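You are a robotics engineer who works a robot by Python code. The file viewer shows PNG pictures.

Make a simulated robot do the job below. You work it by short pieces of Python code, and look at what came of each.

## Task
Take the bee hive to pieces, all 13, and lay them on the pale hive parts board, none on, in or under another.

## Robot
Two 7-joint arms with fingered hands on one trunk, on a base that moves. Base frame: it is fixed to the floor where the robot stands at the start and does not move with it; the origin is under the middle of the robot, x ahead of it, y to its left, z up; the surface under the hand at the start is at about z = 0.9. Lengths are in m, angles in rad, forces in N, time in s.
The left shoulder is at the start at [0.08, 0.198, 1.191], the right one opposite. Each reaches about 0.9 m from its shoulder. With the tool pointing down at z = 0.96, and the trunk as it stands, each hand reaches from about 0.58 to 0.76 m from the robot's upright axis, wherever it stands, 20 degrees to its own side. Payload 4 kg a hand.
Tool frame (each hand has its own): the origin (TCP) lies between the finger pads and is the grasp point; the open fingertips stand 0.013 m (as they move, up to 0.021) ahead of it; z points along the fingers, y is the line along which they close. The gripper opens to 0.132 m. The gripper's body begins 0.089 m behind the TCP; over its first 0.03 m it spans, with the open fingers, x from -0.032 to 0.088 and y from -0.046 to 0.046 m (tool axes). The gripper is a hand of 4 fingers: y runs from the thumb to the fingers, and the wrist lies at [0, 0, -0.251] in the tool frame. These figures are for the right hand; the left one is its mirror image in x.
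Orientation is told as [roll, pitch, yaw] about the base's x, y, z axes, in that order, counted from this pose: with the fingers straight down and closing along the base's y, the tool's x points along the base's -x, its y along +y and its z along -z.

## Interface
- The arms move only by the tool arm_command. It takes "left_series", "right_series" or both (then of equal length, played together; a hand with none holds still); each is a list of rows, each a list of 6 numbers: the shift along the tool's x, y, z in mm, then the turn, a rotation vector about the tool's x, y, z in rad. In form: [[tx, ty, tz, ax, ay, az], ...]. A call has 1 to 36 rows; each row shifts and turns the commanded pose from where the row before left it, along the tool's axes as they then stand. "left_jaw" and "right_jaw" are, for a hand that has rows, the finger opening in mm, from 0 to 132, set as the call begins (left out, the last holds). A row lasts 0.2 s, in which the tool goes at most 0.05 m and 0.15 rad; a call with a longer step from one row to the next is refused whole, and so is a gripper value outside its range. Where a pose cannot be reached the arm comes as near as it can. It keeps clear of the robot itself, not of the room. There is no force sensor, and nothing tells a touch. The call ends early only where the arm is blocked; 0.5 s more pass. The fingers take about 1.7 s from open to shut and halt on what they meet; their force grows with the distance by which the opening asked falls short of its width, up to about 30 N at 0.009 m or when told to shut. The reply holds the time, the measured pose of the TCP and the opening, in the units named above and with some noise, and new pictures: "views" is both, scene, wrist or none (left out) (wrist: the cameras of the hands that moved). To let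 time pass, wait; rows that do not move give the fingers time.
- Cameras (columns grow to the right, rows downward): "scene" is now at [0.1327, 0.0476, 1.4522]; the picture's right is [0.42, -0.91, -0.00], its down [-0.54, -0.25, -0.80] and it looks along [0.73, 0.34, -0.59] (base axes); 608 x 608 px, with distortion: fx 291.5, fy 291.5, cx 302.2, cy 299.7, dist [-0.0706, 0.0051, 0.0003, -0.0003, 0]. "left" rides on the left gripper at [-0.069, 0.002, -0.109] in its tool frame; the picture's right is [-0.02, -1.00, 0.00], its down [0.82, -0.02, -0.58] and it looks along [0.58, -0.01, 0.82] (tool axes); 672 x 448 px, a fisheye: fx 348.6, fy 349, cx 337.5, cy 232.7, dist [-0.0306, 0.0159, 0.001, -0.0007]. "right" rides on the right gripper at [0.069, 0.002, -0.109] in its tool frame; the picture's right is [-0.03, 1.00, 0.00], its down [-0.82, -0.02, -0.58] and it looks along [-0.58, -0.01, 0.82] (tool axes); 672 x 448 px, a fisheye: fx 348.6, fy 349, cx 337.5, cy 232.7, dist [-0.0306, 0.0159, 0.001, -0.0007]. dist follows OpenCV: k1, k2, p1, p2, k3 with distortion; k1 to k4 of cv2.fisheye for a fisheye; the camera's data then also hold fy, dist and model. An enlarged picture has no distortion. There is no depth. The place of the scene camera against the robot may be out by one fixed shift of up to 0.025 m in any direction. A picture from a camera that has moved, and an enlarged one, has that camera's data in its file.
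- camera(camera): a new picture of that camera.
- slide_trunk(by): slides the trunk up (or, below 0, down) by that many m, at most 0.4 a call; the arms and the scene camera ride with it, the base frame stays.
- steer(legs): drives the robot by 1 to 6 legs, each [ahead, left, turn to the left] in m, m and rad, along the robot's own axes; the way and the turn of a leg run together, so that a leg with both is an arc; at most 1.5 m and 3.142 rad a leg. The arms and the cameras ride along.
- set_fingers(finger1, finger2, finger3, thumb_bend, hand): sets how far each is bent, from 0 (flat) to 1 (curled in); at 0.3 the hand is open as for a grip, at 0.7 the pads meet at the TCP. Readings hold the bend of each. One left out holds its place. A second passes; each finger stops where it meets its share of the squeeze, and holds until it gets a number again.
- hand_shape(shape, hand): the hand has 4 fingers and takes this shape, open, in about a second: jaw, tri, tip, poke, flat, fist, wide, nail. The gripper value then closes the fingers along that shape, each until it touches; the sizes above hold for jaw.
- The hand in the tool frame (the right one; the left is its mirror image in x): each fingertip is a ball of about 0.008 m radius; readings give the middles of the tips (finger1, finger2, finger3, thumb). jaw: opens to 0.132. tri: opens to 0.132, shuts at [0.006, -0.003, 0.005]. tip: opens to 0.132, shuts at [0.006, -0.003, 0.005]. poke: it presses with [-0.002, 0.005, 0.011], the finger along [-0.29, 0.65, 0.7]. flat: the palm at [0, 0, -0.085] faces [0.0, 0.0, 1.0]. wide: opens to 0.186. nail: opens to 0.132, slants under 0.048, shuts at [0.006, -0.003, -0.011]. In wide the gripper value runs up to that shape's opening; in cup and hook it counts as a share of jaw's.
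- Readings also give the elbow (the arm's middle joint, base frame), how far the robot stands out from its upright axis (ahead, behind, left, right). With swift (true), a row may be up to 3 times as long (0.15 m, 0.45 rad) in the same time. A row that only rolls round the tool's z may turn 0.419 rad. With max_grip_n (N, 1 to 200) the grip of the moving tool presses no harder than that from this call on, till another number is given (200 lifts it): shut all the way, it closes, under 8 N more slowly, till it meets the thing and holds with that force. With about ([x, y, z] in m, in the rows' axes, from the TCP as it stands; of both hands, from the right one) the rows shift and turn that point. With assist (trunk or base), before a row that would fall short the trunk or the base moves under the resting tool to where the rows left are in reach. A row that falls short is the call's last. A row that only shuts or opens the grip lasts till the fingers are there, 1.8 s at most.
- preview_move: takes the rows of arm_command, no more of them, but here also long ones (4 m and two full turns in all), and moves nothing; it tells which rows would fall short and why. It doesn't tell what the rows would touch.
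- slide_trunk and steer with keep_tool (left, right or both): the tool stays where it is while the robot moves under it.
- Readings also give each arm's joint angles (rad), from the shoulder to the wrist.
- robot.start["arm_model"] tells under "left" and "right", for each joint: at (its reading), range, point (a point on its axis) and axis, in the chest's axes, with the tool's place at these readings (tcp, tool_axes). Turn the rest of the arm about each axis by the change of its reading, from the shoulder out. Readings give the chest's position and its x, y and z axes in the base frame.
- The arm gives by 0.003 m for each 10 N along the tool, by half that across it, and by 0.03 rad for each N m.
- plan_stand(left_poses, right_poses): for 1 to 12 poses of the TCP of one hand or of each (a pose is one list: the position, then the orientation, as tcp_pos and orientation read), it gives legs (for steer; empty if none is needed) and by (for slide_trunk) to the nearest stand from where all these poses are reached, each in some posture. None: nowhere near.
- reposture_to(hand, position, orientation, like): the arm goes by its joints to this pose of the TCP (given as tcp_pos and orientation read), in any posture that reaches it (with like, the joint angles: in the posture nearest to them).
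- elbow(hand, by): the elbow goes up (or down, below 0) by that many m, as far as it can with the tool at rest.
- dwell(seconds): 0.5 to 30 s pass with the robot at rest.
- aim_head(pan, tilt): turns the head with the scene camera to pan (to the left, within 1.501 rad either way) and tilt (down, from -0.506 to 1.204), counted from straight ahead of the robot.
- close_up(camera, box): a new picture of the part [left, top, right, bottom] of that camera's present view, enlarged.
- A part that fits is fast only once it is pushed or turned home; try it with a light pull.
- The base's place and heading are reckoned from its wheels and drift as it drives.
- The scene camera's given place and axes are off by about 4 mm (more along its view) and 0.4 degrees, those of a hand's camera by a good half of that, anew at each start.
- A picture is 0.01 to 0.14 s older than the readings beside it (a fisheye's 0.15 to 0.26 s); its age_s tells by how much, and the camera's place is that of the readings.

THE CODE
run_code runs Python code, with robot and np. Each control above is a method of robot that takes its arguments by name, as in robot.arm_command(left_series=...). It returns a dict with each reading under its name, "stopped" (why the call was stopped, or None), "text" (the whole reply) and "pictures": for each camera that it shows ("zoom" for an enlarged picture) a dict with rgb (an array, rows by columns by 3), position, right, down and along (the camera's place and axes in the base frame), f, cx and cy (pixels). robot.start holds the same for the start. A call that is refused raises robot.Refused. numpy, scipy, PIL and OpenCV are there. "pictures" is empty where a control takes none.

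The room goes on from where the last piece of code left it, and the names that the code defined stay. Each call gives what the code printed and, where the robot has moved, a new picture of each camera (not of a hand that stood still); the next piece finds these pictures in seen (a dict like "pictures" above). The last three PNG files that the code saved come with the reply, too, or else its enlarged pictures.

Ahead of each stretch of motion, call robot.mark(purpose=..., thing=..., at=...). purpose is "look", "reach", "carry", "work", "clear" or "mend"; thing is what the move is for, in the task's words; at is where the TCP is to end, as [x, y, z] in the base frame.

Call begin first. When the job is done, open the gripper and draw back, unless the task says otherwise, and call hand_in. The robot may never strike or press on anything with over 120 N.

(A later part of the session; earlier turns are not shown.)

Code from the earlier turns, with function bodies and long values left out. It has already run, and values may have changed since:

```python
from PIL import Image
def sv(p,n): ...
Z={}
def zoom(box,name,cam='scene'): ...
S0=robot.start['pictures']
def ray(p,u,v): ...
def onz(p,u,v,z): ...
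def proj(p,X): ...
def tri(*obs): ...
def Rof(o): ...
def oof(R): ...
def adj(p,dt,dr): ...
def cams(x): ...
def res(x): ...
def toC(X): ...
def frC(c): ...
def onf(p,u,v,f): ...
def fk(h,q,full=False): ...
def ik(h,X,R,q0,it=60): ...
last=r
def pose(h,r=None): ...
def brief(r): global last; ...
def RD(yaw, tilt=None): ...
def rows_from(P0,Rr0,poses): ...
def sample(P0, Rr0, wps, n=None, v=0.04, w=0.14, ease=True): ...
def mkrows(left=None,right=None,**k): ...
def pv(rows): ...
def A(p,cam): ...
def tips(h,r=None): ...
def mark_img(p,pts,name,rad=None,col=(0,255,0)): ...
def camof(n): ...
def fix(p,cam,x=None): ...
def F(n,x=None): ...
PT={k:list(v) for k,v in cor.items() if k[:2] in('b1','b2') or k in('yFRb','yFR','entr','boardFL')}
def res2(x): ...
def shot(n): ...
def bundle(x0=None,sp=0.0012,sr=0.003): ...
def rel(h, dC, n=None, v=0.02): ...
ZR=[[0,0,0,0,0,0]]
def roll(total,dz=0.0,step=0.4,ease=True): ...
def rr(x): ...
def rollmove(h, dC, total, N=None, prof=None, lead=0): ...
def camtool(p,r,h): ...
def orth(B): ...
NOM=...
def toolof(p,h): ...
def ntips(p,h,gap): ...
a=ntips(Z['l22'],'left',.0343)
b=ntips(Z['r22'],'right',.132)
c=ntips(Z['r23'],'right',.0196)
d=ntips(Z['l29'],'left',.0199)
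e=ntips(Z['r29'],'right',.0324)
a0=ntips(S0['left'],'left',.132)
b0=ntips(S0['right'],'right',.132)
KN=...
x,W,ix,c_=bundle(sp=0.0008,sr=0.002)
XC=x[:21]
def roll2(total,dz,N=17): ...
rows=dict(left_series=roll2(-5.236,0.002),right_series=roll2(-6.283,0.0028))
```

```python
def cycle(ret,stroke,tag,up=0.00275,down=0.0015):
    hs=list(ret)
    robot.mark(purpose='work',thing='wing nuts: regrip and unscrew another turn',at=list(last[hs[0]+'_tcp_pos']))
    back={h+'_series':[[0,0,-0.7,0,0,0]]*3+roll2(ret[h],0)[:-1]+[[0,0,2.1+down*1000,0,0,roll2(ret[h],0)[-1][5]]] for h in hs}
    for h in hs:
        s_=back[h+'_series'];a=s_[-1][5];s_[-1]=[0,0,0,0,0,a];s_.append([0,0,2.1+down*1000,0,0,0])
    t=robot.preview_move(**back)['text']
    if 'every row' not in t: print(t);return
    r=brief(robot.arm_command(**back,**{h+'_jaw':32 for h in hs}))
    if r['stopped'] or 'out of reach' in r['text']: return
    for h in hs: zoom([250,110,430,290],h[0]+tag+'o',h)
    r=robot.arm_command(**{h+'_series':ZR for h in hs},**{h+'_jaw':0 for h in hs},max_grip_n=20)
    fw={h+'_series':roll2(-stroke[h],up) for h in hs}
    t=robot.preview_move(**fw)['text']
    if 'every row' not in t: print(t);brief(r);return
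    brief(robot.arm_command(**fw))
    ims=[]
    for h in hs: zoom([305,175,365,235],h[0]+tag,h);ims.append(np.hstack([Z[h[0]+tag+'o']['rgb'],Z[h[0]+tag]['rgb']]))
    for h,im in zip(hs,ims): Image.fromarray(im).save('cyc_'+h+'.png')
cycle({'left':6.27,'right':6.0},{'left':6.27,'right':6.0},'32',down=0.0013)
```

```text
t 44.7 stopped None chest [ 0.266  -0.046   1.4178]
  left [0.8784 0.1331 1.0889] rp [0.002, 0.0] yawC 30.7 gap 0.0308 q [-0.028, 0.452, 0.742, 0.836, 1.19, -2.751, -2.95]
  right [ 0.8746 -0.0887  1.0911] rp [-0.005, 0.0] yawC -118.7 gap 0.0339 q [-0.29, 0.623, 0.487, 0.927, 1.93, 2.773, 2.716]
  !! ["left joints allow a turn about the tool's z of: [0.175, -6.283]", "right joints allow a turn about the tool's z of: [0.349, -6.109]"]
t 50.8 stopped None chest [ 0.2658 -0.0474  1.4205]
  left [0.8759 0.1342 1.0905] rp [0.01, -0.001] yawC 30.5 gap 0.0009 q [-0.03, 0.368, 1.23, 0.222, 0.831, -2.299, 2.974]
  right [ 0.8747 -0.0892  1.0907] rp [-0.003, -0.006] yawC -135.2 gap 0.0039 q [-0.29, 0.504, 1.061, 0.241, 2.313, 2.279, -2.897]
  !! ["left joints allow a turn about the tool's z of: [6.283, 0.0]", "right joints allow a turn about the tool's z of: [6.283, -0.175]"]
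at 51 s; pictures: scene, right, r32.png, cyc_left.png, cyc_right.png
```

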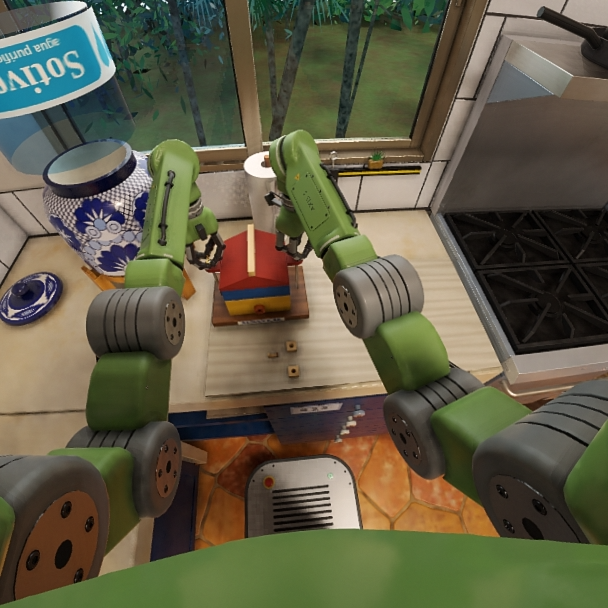

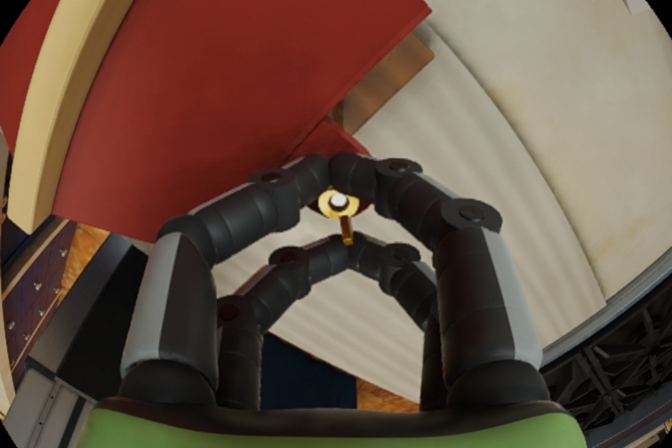

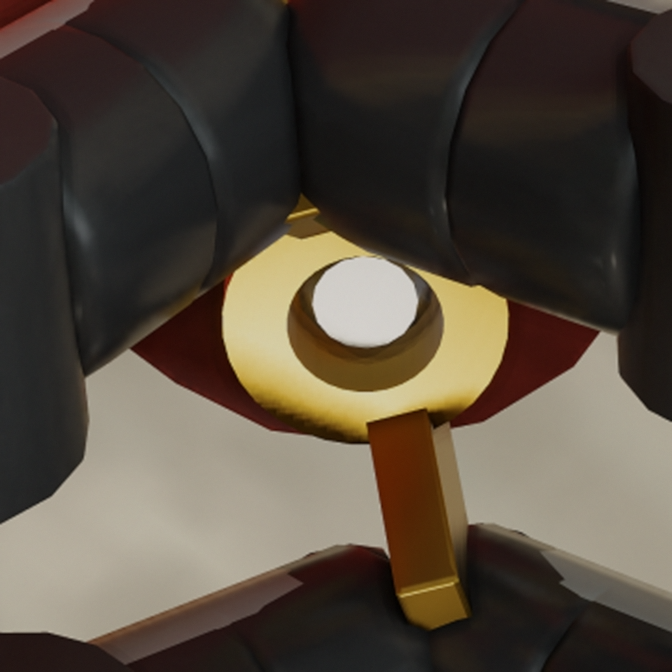

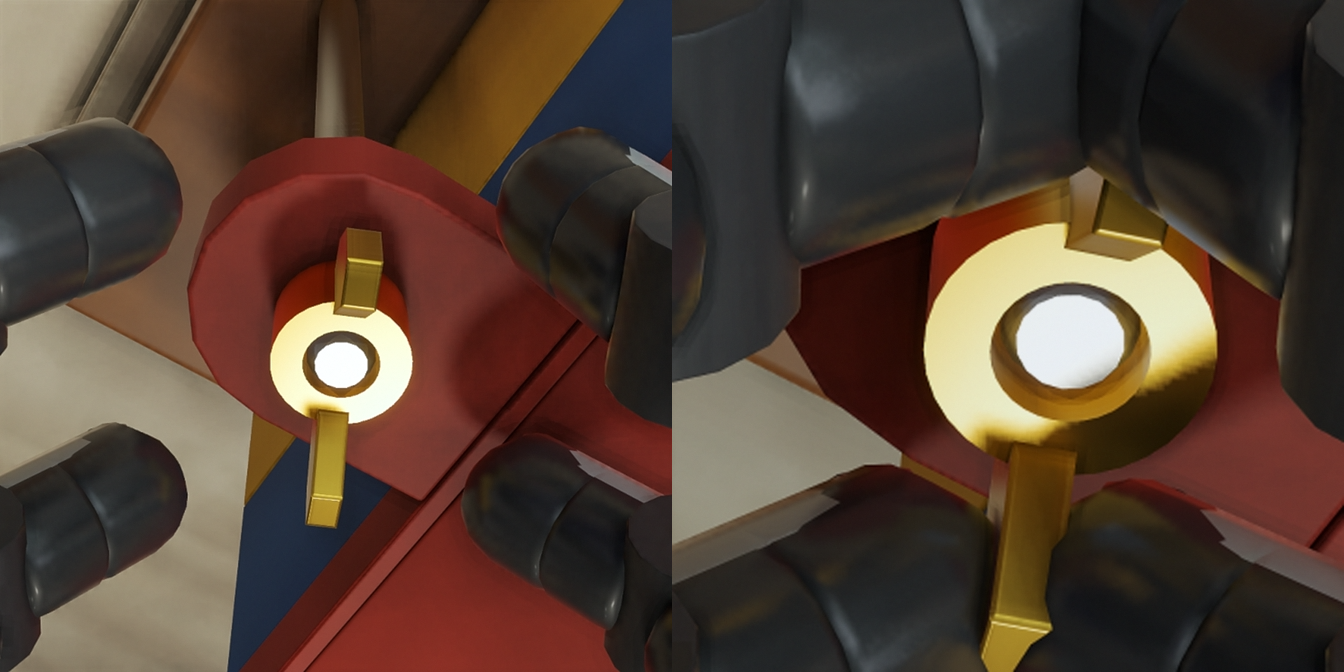

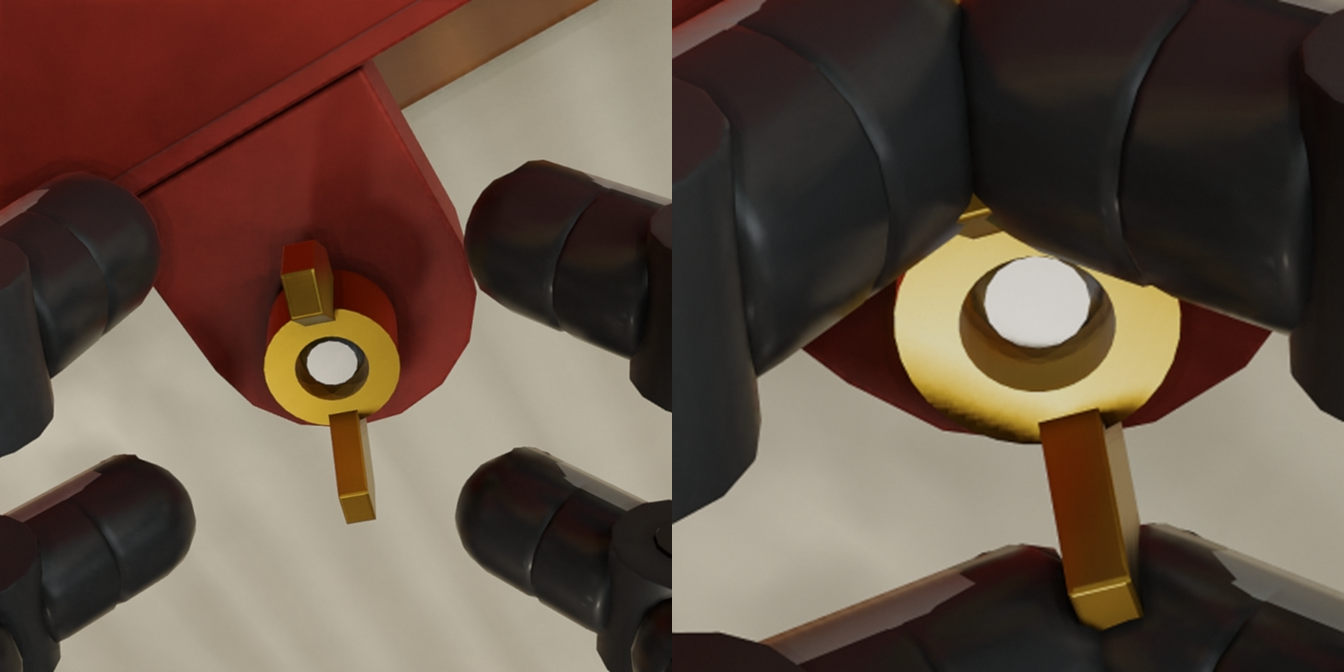

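```python
cycle({'left':6.40,'right':5.92},{'left':6.40,'right':5.92},'33',down=0.0016)
```

```text
t 56.8 stopped None chest [ 0.2667 -0.0463  1.415 ]
  left [0.8788 0.1339 1.0908] rp [0.002, 0.0] yawC 23.4 gap 0.0316 q [-0.028, 0.469, 0.719, 0.864, 1.248, -2.813, -3.023]
  right [ 0.8762 -0.088   1.0927] rp [-0.003, -0.002] yawC -114.0 gap 0.0309 q [-0.291, 0.6, 0.578, 0.845, 1.972, 2.723, 2.677]
  !! ["left joints allow a turn about the tool's z of: [0.0, -6.283]", "right joints allow a turn about the tool's z of: [0.349, -6.109]"]
t 62.5 stopped None chest [ 0.2675 -0.0456  1.4291]
  left [0.8792 0.1336 1.0927] rp [0.003, -0.004] yawC 30.0 gap 0.0 q [-0.03, 0.356, 1.197, 0.272, 0.834, -2.297, 2.967]
  right [ 0.8751 -0.089   1.0947] rp [-0.002, -0.003] yawC -134.8 gap 0.0001 q [-0.29, 0.489, 1.059, 0.262, 2.318, 2.274, -2.897]
  !! ["left joints allow a turn about the tool's z of: [6.283, 0.0]", "right joints allow a turn about the tool's z of: [6.283, -0.175]"]
at 62 s; pictures: scene, right, left, r33.png, cyc_left.png, cyc_right.png
```

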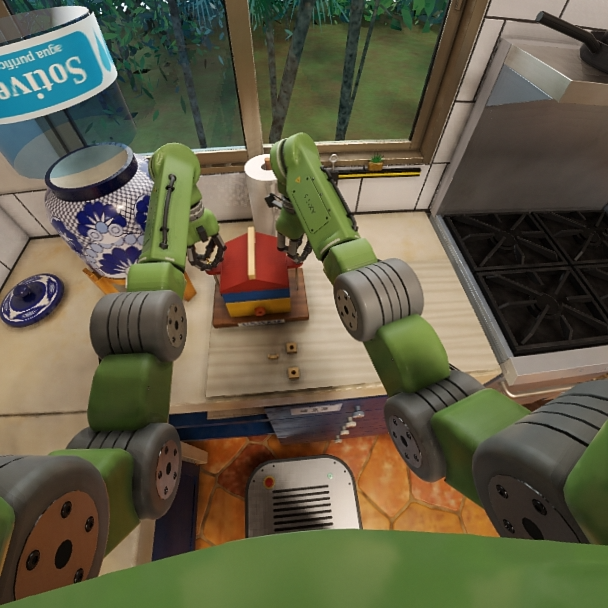

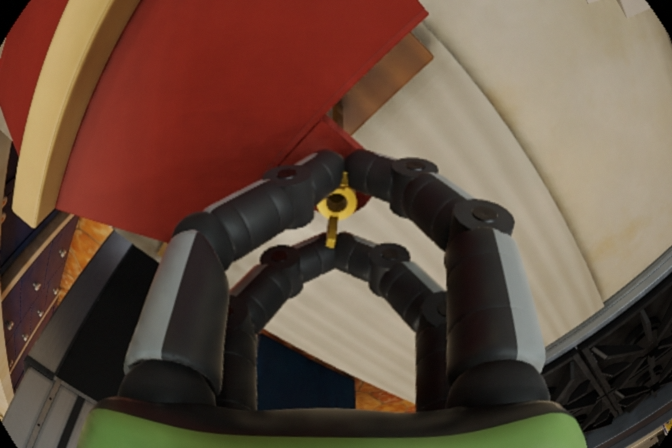

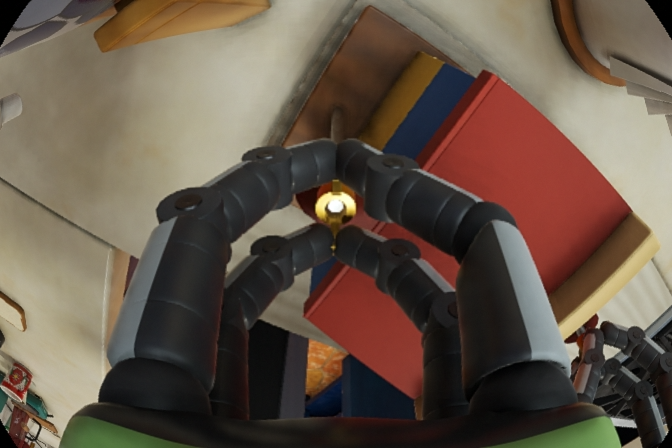

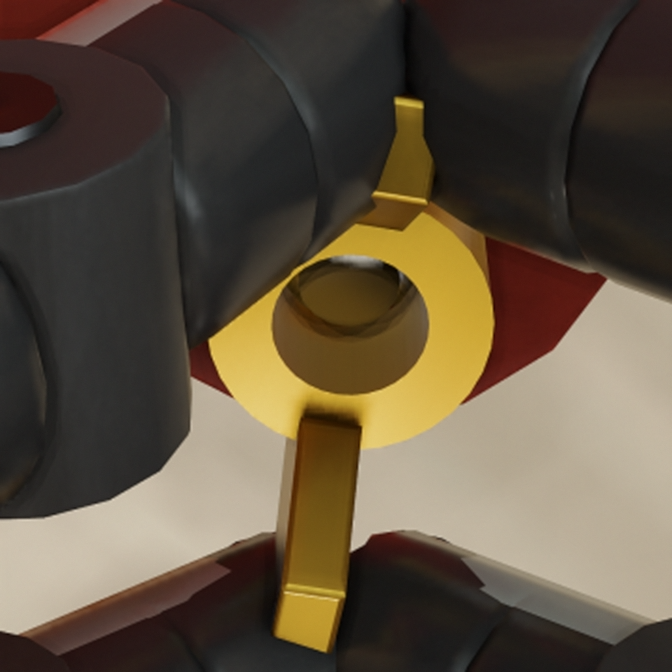

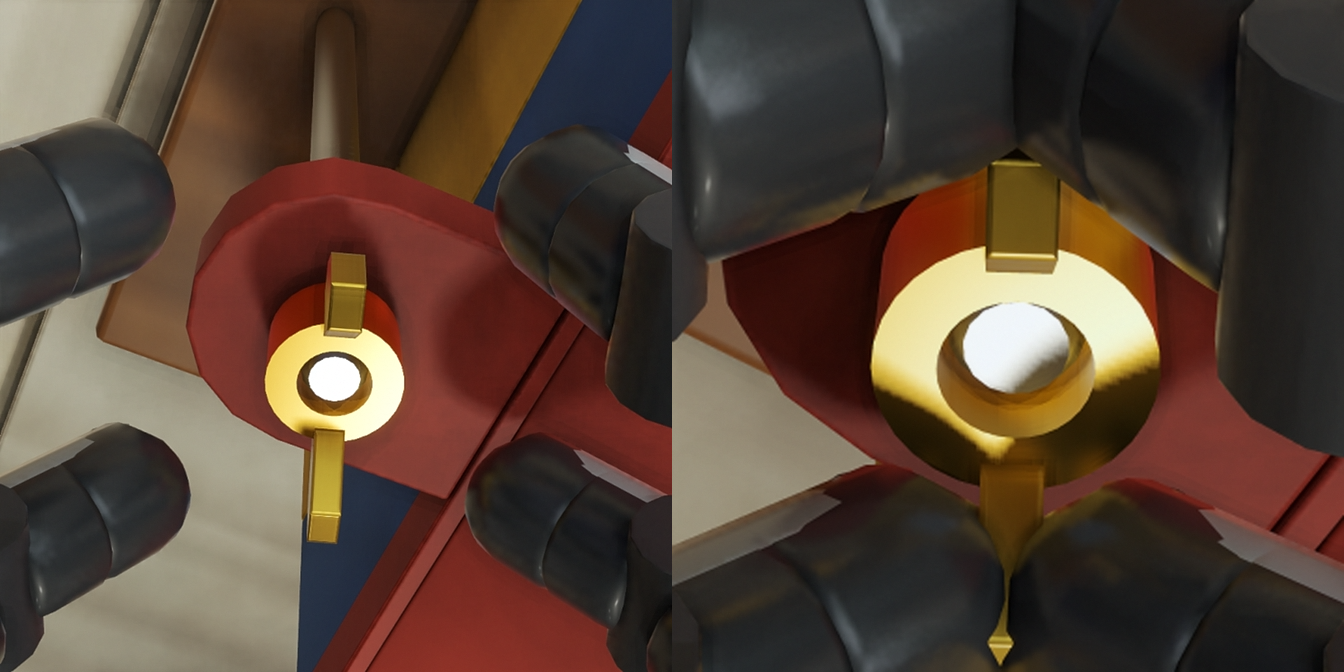

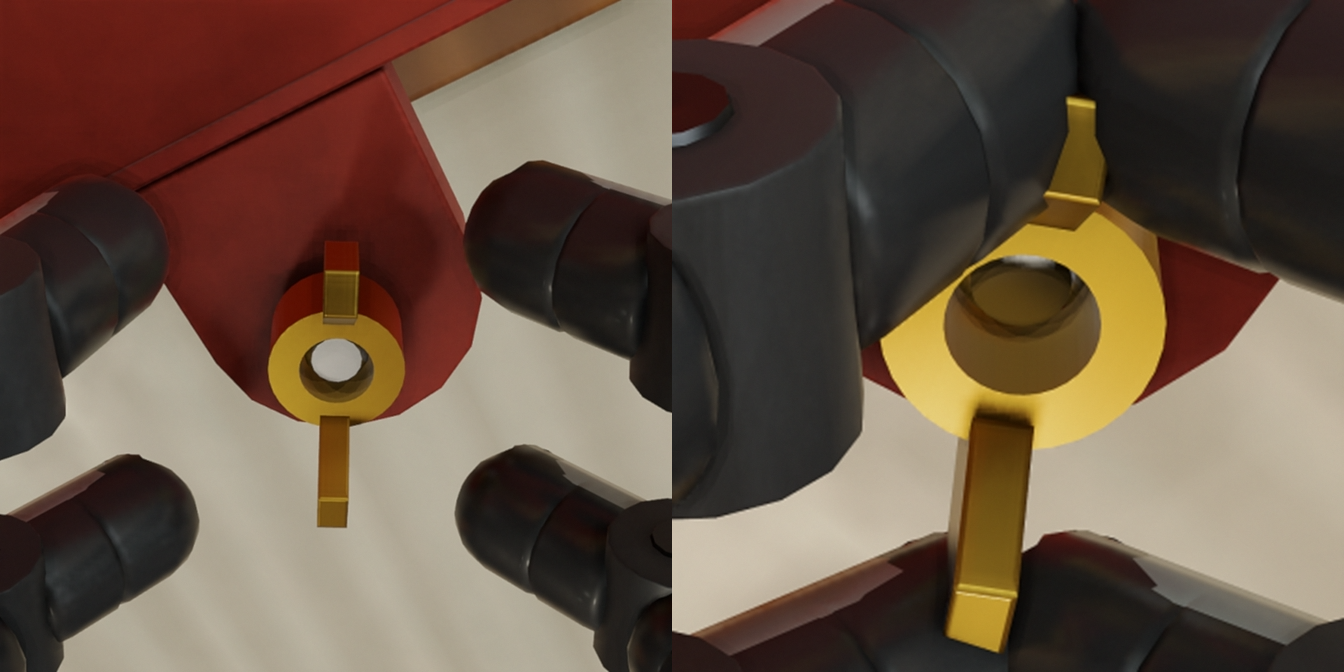

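```python
sf=fix(seen['scene'],'scene');ZB=0.913
print('board FR',toC(onz(F('sf2'),499,371,ZB)),'FL',toC(onz(F('sf2'),205,395,ZB)),'back',toC(onz(F('rf2'),66,166,ZB)),toC(onz(F('rf2'),340,139,ZB)))
pr=toC(pose('right')[0])
wps=[(frC(pr+[0,0,0.02]),pose('right')[1],0.008),(frC([0.855,-0.105,1.128]),RD(-140),0.02),(frC([0.77,-0.128,1.09]),RD(-155)),(frC([0.66,-0.13,1.0]),RD(-176)),(frC([0.62,-0.13,0.95]),RD(180),0.025),(frC([0.62,-0.13,0.931]),RD(180),0.009)]
Rr=rows_from(*pose('right'),sample(*pose('right'),wps,n=21))
L=[[0,0,-0.7,0,0,0]]*3+roll2(6.33,0)+[[0,0,2.1+1.2,0,0,0]]
print(len(Rr),len(L));print(np.round(Rr[:5],3))
rows=dict(left_series=L,right_series=Rr);t=pv(rows)
```

```text
board FR [ 0.5771 -0.595   0.913 ] FL [0.5951 0.1666 0.913 ] back [ 0.9741 -0.6042  0.913 ] [ 0.9785 -0.1293  0.913 ]
21 21
[[ -0.008  -0.005  -2.689  -0.      0.     -0.   ]
 [ -0.017  -0.011  -5.635   0.      0.      0.   ]
 [ -0.018  -0.012  -5.932   0.      0.      0.   ]
 [ -0.072  -0.015  -6.193  -0.      0.      0.003]
 [-10.023  -0.685  -8.35   -0.001   0.002   0.045]]
preview {'left_series': 21, 'right_series': 21} every row is in reach
left fingertips at the last pose, as now bent (base frame): [[0.773, 0.467, 1.089], [0.748, 0.442, 1.088], [0.759, 0.432, 1.089], [0.782, 0.462, 1.089]]
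right fingertips at the last pose, as now bent (base frame): [[0.645, 0.109, 0.926], [0.609, 0.102, 0.928], [0.606, 0.108, 0.928], [0.641, 0.121, 0.926]]
at 62 s; pictures: scene
```

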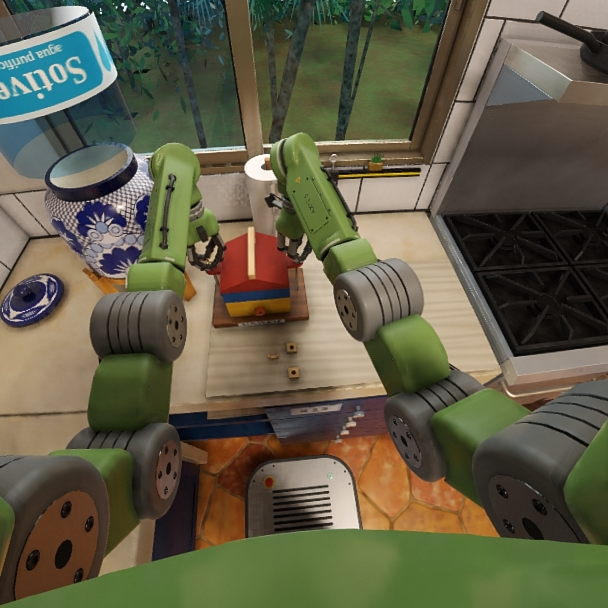

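```python
robot.mark(purpose='carry',thing='right wing nut to the hive parts board',at=list(frC([0.62,-0.13,0.931])))
brief(robot.arm_command(left_series=L[:3]+ZR,right_series=Rr[:4],left_jaw=32))
p=zoom([250,110,430,290],'r34','right');p=zoom([270,215,330,275],'z34')
```

```text
t 63.8 stopped None chest [ 0.266  -0.0465  1.4279]
  left [0.8785 0.1334 1.095 ] rp [0.005, -0.002] yawC 30.0 gap 0.0314 q [-0.03, 0.361, 1.203, 0.264, 0.841, -2.306, 2.972]
  right [ 0.877  -0.0884  1.1156] rp [-0.001, 0.0] yawC -135.0 gap 0.0001 q [-0.29, 0.513, 1.094, 0.23, 2.288, 2.32, -2.925]
  !! ["left joints allow a turn about the tool's z of: [6.283, 0.0]", "right joints allow a turn about the tool's z of: [6.283, -0.175]"]
at 64 s; pictures: scene, right, left, r34.png, z34.png
```

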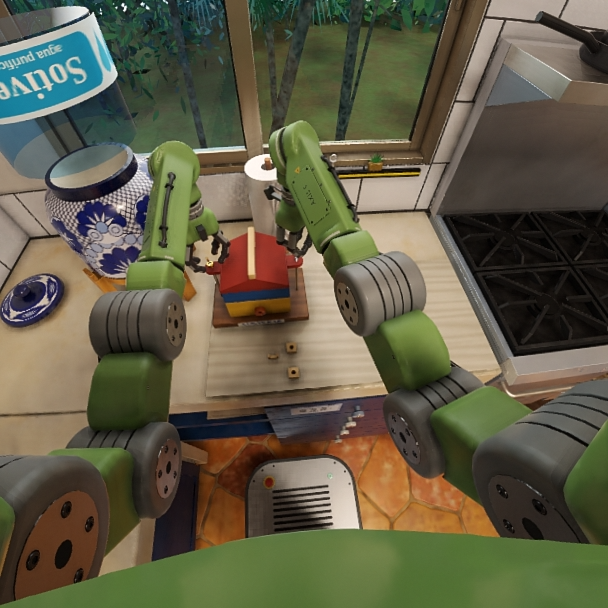

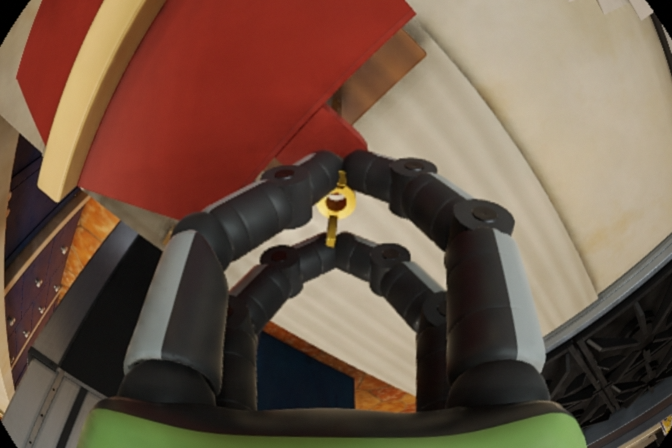

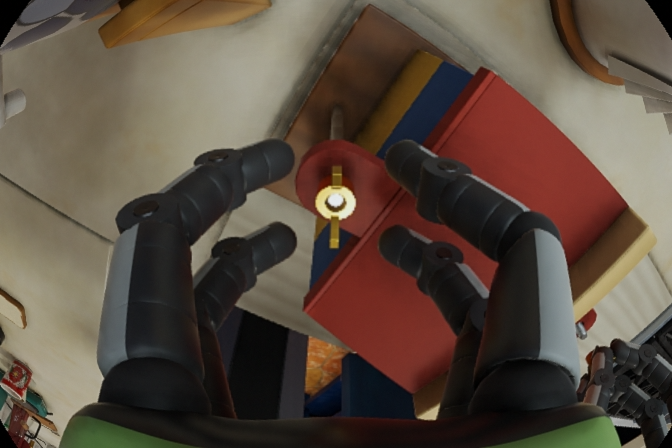

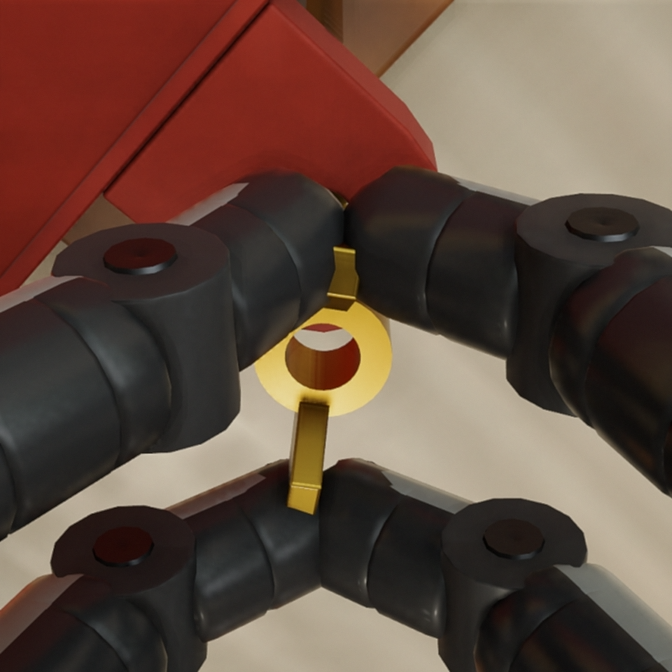

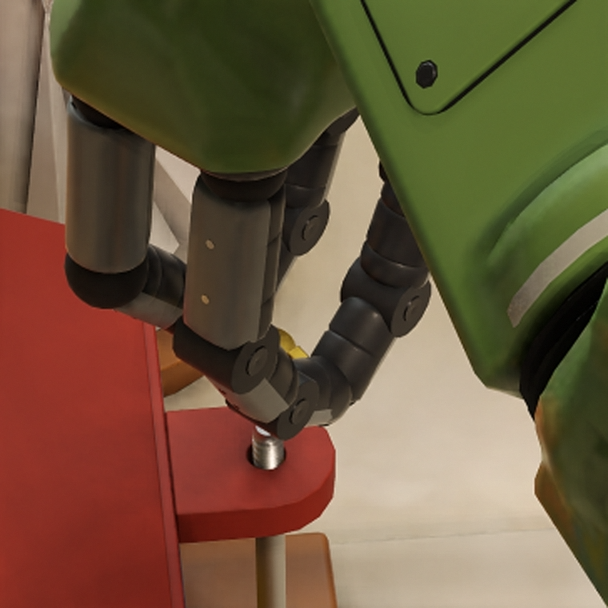

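```python
brief(robot.arm_command(left_series=roll2(6.33,0)+[[0,0,3.3,0,0,0]],right_series=Rr[4:]+ZR))
p=zoom([250,110,430,290],'r35','right');p=zoom([250,110,430,290],'l35','left')
```

```text
t 67.9 stopped None chest [ 0.2654 -0.0476  1.4056]
  left [0.8784 0.1331 1.093 ] rp [0.005, -0.003] yawC 27.1 gap 0.0316 q [-0.031, 0.45, 0.852, 0.728, 1.182, -2.745, -3.018]
  right [ 0.6212 -0.1289  0.9302] rp [0.0, 0.0] yawC -180.2 gap 0.0001 q [-0.4, -0.796, 1.316, 1.246, 2.365, 2.201, -1.95]
  !! ["left joints allow a turn about the tool's z of: [0.0, -6.283]", "right joints allow a turn about the tool's z of: [5.236, -1.222]"]
at 68 s; pictures: scene, right, left, r35.png, l35.png
```

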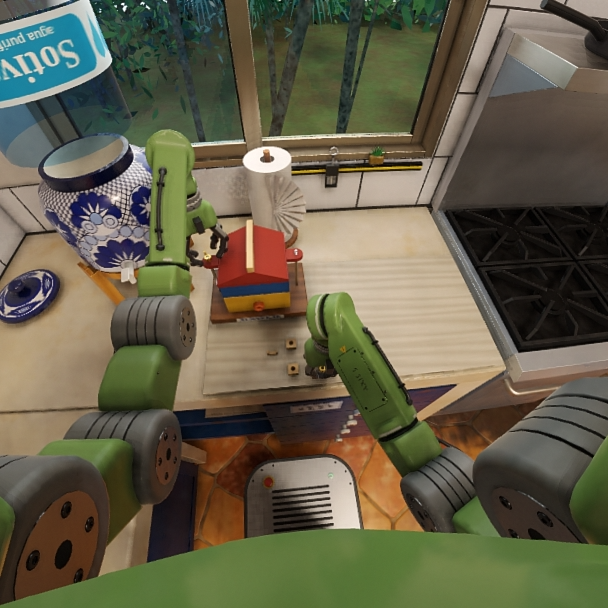

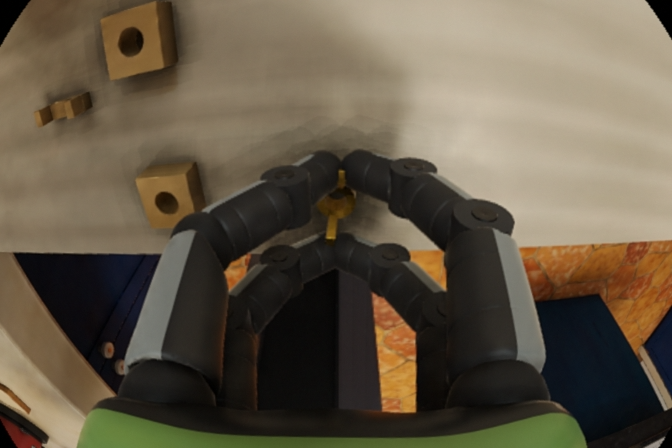

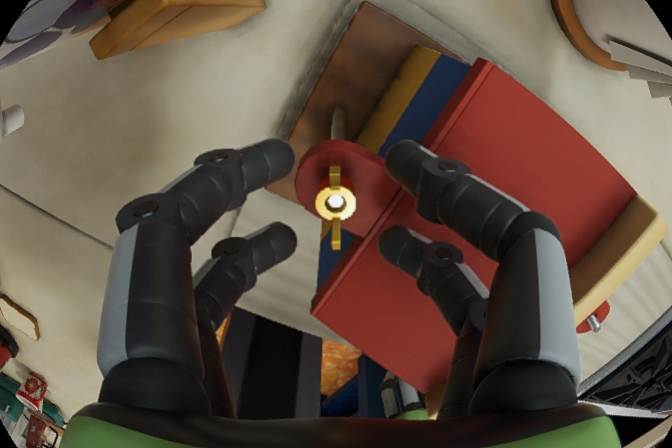

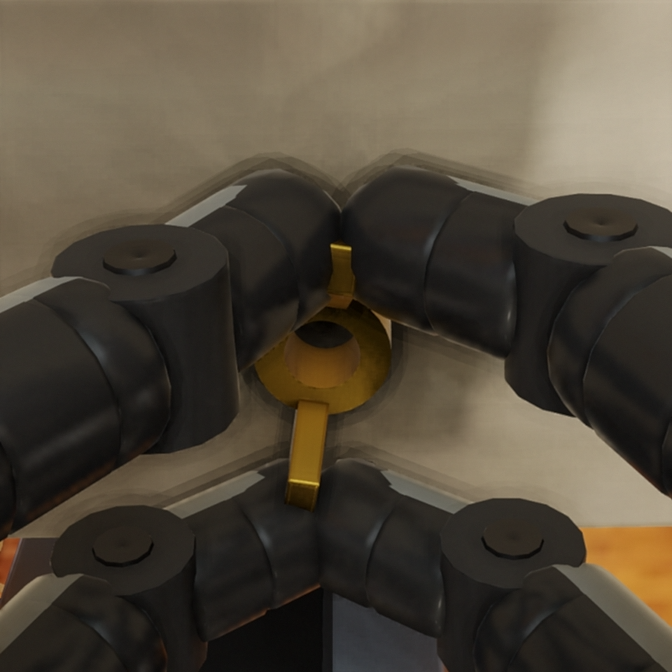

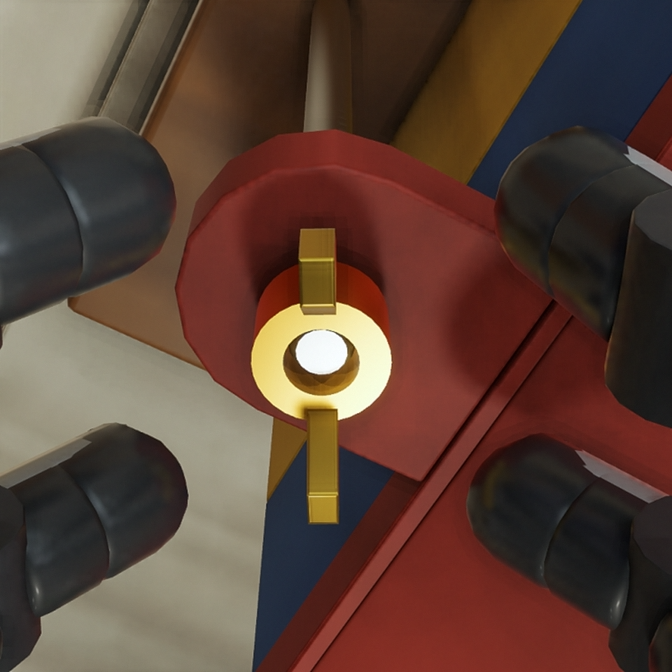

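```python
Z['rf35']=seen['right']
for k,(u,v) in {'B2':(167,203),'B1':(131,41)}.items(): print(k,toC(tri(*[(F(n),a,b) for n,a,b in PT[k]+[('rf35',u,v)]])[0]),toC(tri((F('z21'),*PT[k][0][1:]),(F('rf35'),u,v))[0]))
robot.mark(purpose='clear',thing='right wing nut; grip the left wing nut',at=list(frC([0.62,-0.13,0.931])))
brief(robot.arm_command(left_series=ZR,right_series=ZR,left_jaw=0,right_jaw=26,max_grip_n=20))
wps=[(frC([0.62,-0.13,0.965]),RD(180),0.012),(frC([0.68,-0.135,1.05]),RD(180)),(frC([0.80,-0.12,1.15]),RD(180))]
Rr=rows_from(*pose('right'),sample(*pose('right'),wps,n=17))
rows=dict(left_series=roll2(-6.33,0.0032),right_series=Rr);t=pv(rows)
p=zoom([250,110,430,290],'r36','right')
```

```text
B2 [ 0.6305 -0.057   0.9268] [ 0.6304 -0.0567  0.9264]
B1 [ 0.6994 -0.0575  0.9277] [ 0.7    -0.0571  0.926 ]
t 69.6 stopped None chest [ 0.2657 -0.0473  1.4055]
  left [0.8783 0.1327 1.094 ] rp [0.01, -0.002] yawC 27.4 gap 0.0002 q [-0.03, 0.45, 0.85, 0.726, 1.18, -2.745, -3.016]
  right [ 0.6212 -0.1287  0.9301] rp [0.0, 0.0] yawC -180.2 gap 0.0249 q [-0.4, -0.798, 1.316, 1.246, 2.363, 2.201, -1.95]
  !! ["left joints allow a turn about the tool's z of: [0.0, -6.283]", "right joints allow a turn about the tool's z of: [5.411, -1.047]"]
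preview {'left_series': 17, 'right_series': 17} every row is in reach
left fingertips at the last pose, as now bent (base frame): [[0.773, 0.468, 1.091], [0.75, 0.44, 1.091], [0.761, 0.431, 1.091], [0.78, 0.463, 1.091]]
right fingertips at the last pose, as now bent (base frame): [[0.811, 0.172, 1.147], [0.777, 0.16, 1.147], [0.762, 0.198, 1.147], [0.796, 0.212, 1.146]]
at 70 s; pictures: scene, right, left, r36.png
```

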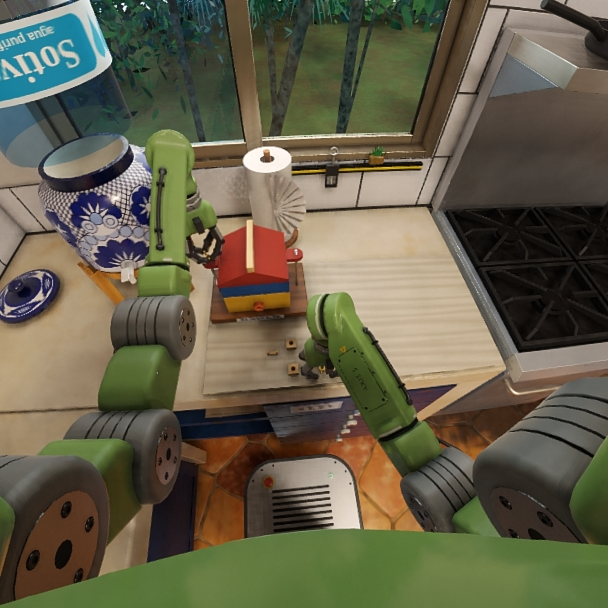

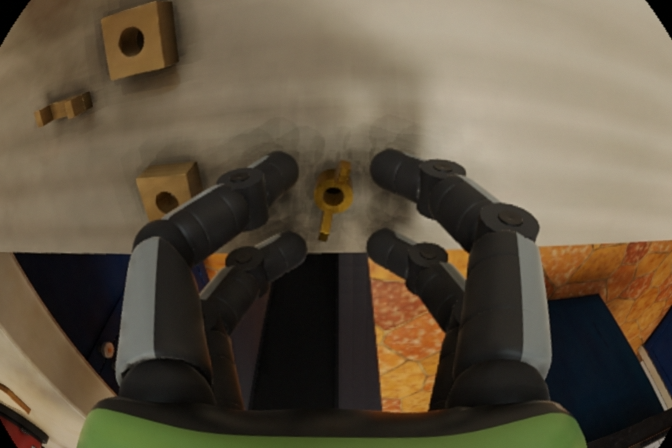

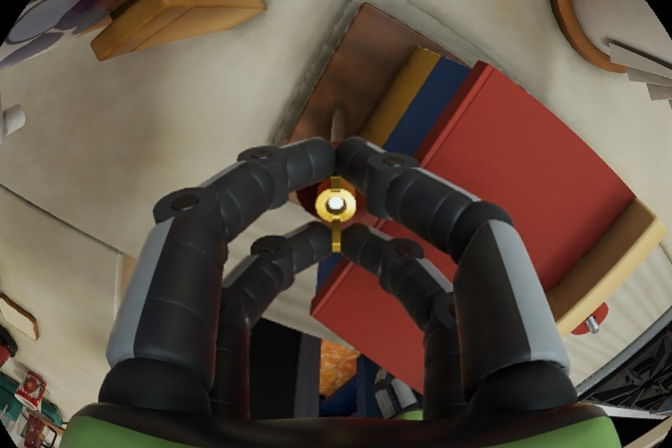

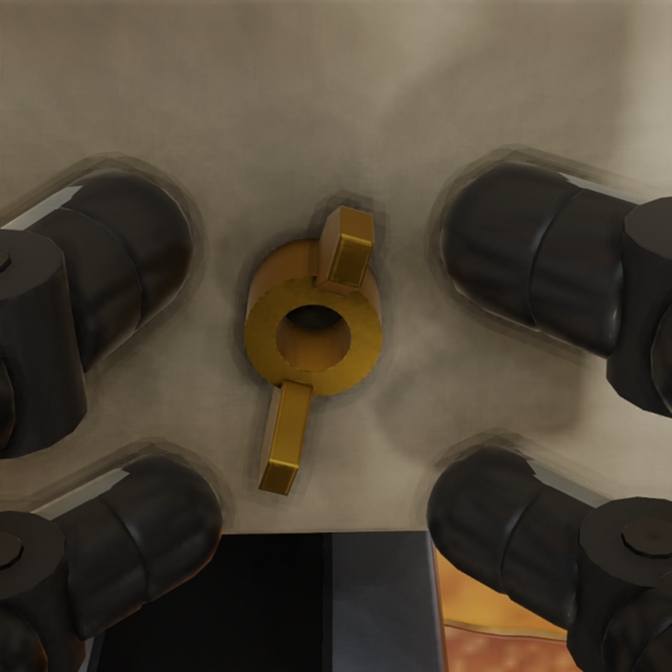

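```python
robot.mark(purpose='work',thing='left wing nut: last turn; right hand toward the roof',at=list(last['left_tcp_pos']))
brief(robot.arm_command(**rows,right_jaw=44))
p=zoom([305,175,365,235],'l37','left')
```

```text
t 73.5 stopped None chest [ 0.2656 -0.0455  1.4337]
  left [0.8792 0.1348 1.0956] rp [0.002, -0.005] yawC 30.1 gap 0.0002 q [-0.028, 0.351, 1.164, 0.332, 0.855, -2.328, 2.986]
  right [ 0.7991 -0.1202  1.1521] rp [0.0, 0.0] yawC -179.8 gap 0.0433 q [-0.271, 0.082, 1.463, 0.508, 1.89, 2.815, -2.56]
  !! ["left joints allow a turn about the tool's z of: [6.283, 0.0]", "right joints allow a turn about the tool's z of: [5.585, -0.524]"]
at 74 s; pictures: scene, right, left, l37.png
```

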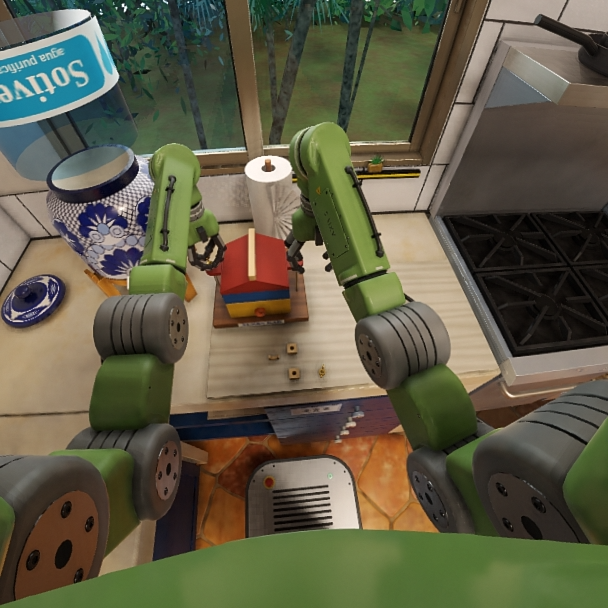

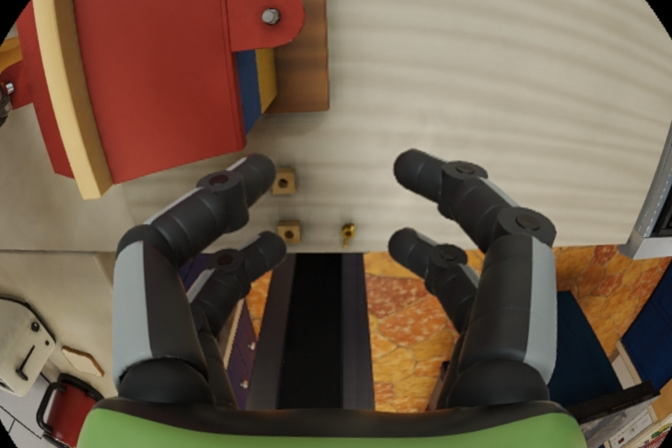

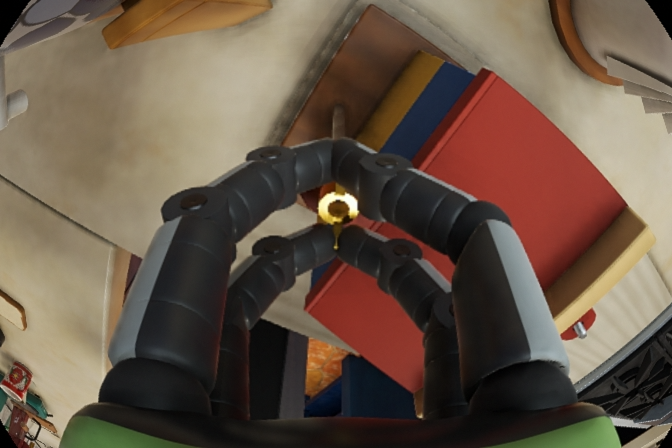

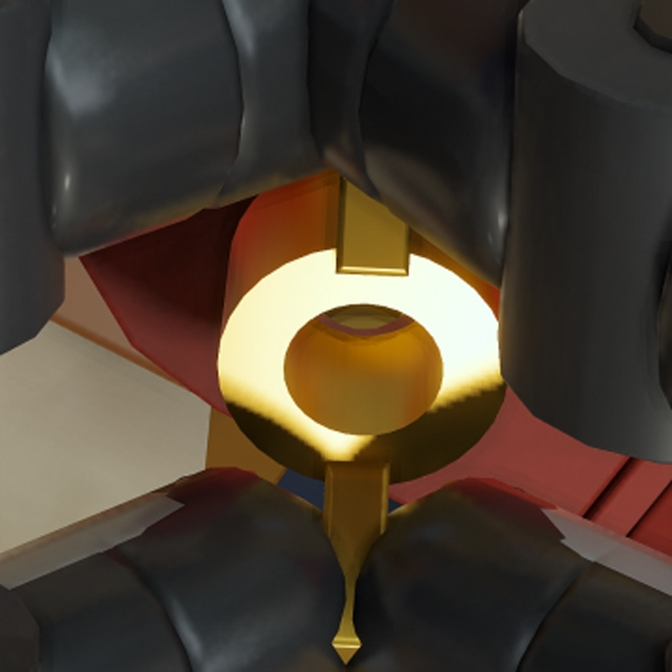

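```python
def delayed(h,wps,n,lead=0,tail=0,**k): return ZR*lead+rows_from(*pose(h),sample(*pose(h),wps,n=n-lead-tail,**k))+ZR*tail
pl=toC(pose('left')[0])
wl=[(frC(pl+[0,0,0.02]),pose('left')[1],0.008),(frC([0.855,0.14,1.128]),RD(27),0.02),(frC([0.77,0.14,1.09]),RD(17)),(frC([0.66,0.135,1.0]),RD(3)),(frC([0.625,0.135,0.948]),RD(0),0.025),(frC([0.625,0.135,0.928]),RD(0),0.009)]
L=delayed('left',wl,19)
wr=[(frC([0.86,-0.02,1.158]),RD(180)),(frC([0.8785,0.0215,1.148]),RD(180),0.02)]
Rr=delayed('right',wr,19,lead=8)
print(len(L),len(Rr));rows=dict(left_series=L,right_series=Rr);t=pv(rows)
if 'every row' in t:
    robot.mark(purpose='carry',thing='left wing nut to the hive parts board; right hand to the roof',at=list(frC([0.625,0.135,0.928])))
    brief(robot.arm_command(**rows))
    p=zoom([250,110,430,290],'l38','left')
```

```text
19 19
preview {'left_series': 19, 'right_series': 19} every row is in reach
left fingertips at the last pose, as now bent (base frame): [[0.544, 0.366, 0.925], [0.51, 0.355, 0.925], [0.515, 0.343, 0.926], [0.547, 0.361, 0.926]]
right fingertips at the last pose, as now bent (base frame): [[0.836, 0.325, 1.143], [0.802, 0.312, 1.143], [0.78, 0.367, 1.143], [0.814, 0.381, 1.144]]
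t 78.6 stopped None chest [ 0.2636 -0.0462  1.4143]
  left [0.6235 0.1328 0.9303] rp [0.005, 0.01] yawC -0.1 gap 0.0002 q [-0.063, -0.88, 1.319, 1.286, 0.745, -2.152, 2.386]
  right [0.8795 0.0211 1.1482] rp [-0.002, 0.001] yawC -179.8 gap 0.0433 q [-0.464, 0.867, 0.703, 0.309, 2.236, 2.395, -2.021]
  !! ["left joints allow a turn about the tool's z of: [5.585, -0.698]", "right joints allow a turn about the tool's z of: [5.236, -1.047]"]
at 79 s; pictures: scene, right, left, l38.png
```

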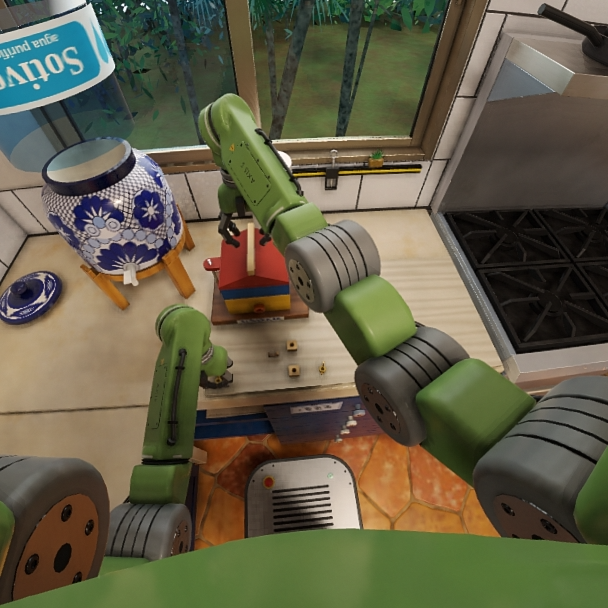

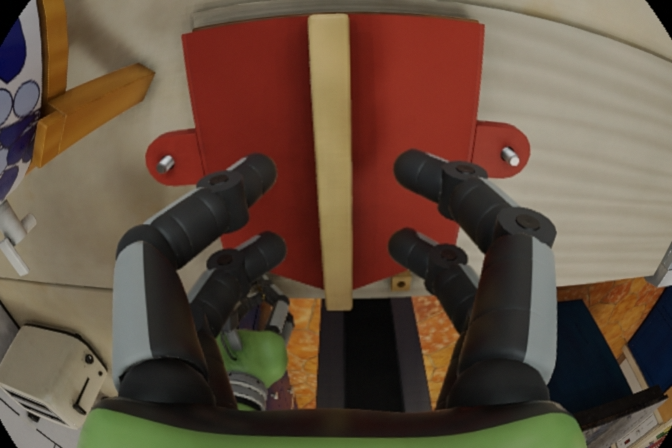

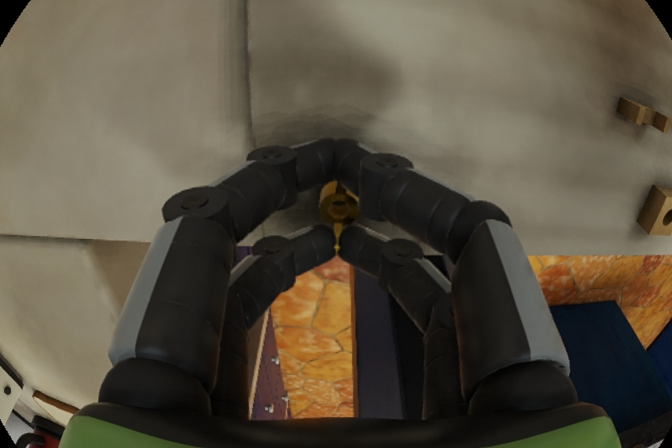

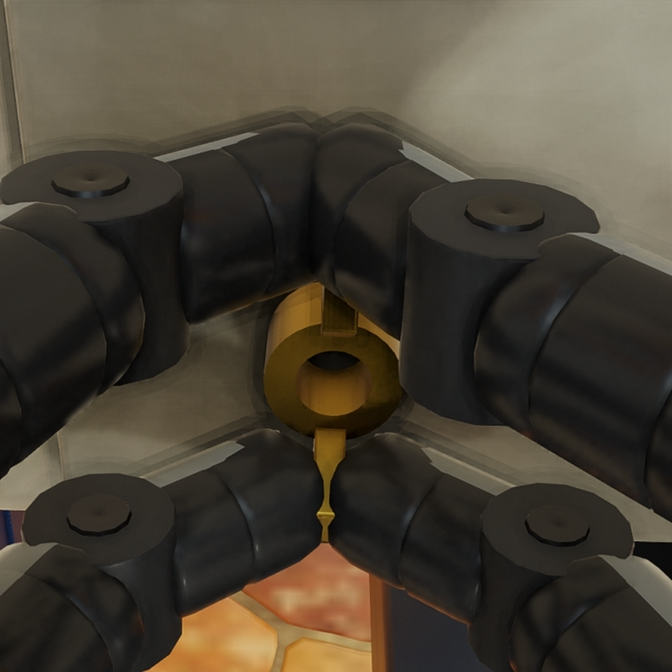

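```python
Z['rf38']=seen['right']
print(toC(onz(F('rf38'),168,161,1.083)),toC(onz(F('rf38'),514,160,1.083)),toC(onz(F('rf38'),329,15,1.122)),toC(onz(F('rf38'),339,310,1.122)),toC(toolof(Z['rf38'],'right')[0]))
robot.mark(purpose='reach',thing='roof of the bee hive; let go of the left wing nut',at=list(frC([0.879,0.021,1.117])))
brief(robot.arm_command(left_series=ZR*3,right_series=rel('right',[0,0,-0.031],3),left_jaw=26))
brief(robot.arm_command(left_series=rel('left',[0,0,0.06],4),right_series=ZR*4,right_jaw=0,max_grip_n=30))
print(last['right_fingertips'])
```

```text
[0.8822 0.1239 1.083 ] [ 0.8779 -0.0851  1.083 ] [0.9552 0.0222 1.122 ] [0.7981 0.0225 1.122 ] [0.8796 0.0216 1.149 ]
t 80.4 stopped None chest [ 0.2652 -0.0463  1.4183]
  left [0.6233 0.1331 0.9295] rp [0.003, 0.01] yawC 0.0 gap 0.0262 q [-0.063, -0.887, 1.328, 1.264, 0.726, -2.119, 2.368]
  right [0.8794 0.0212 1.1182] rp [-0.002, 0.001] yawC -179.8 gap 0.0433 q [-0.464, 0.819, 0.656, 0.368, 2.283, 2.327, -1.974]
  !! ["left joints allow a turn about the tool's z of: [5.76, -0.698]", "right joints allow a turn about the tool's z of: [5.236, -1.047]"]
t 81.8 stopped None chest [ 0.2649 -0.0456  1.4229]
  left [0.6231 0.1333 0.9902] rp [0.0, 0.006] yawC 0.0 gap 0.0262 q [-0.058, -0.974, 1.494, 1.306, 0.848, -2.313, 2.484]
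  right [0.8795 0.0216 1.1185] rp [-0.002, 0.001] yawC -179.8 gap 0.0136 q [-0.464, 0.815, 0.649, 0.374, 2.288, 2.318, -1.969]
  !! ["left joints allow a turn about the tool's z of: [5.934, -0.524]", "right joints allow a turn about the tool's z of: [5.236, -1.047]"]
[[0.0178, 0.0146, 0.0057], [-0.0183, 0.0143, 0.0055], [-0.0175, -0.0159, 0.0065], [0.0189, -0.0154, 0.0055]]
at 82 s; pictures: scene, right, left
```

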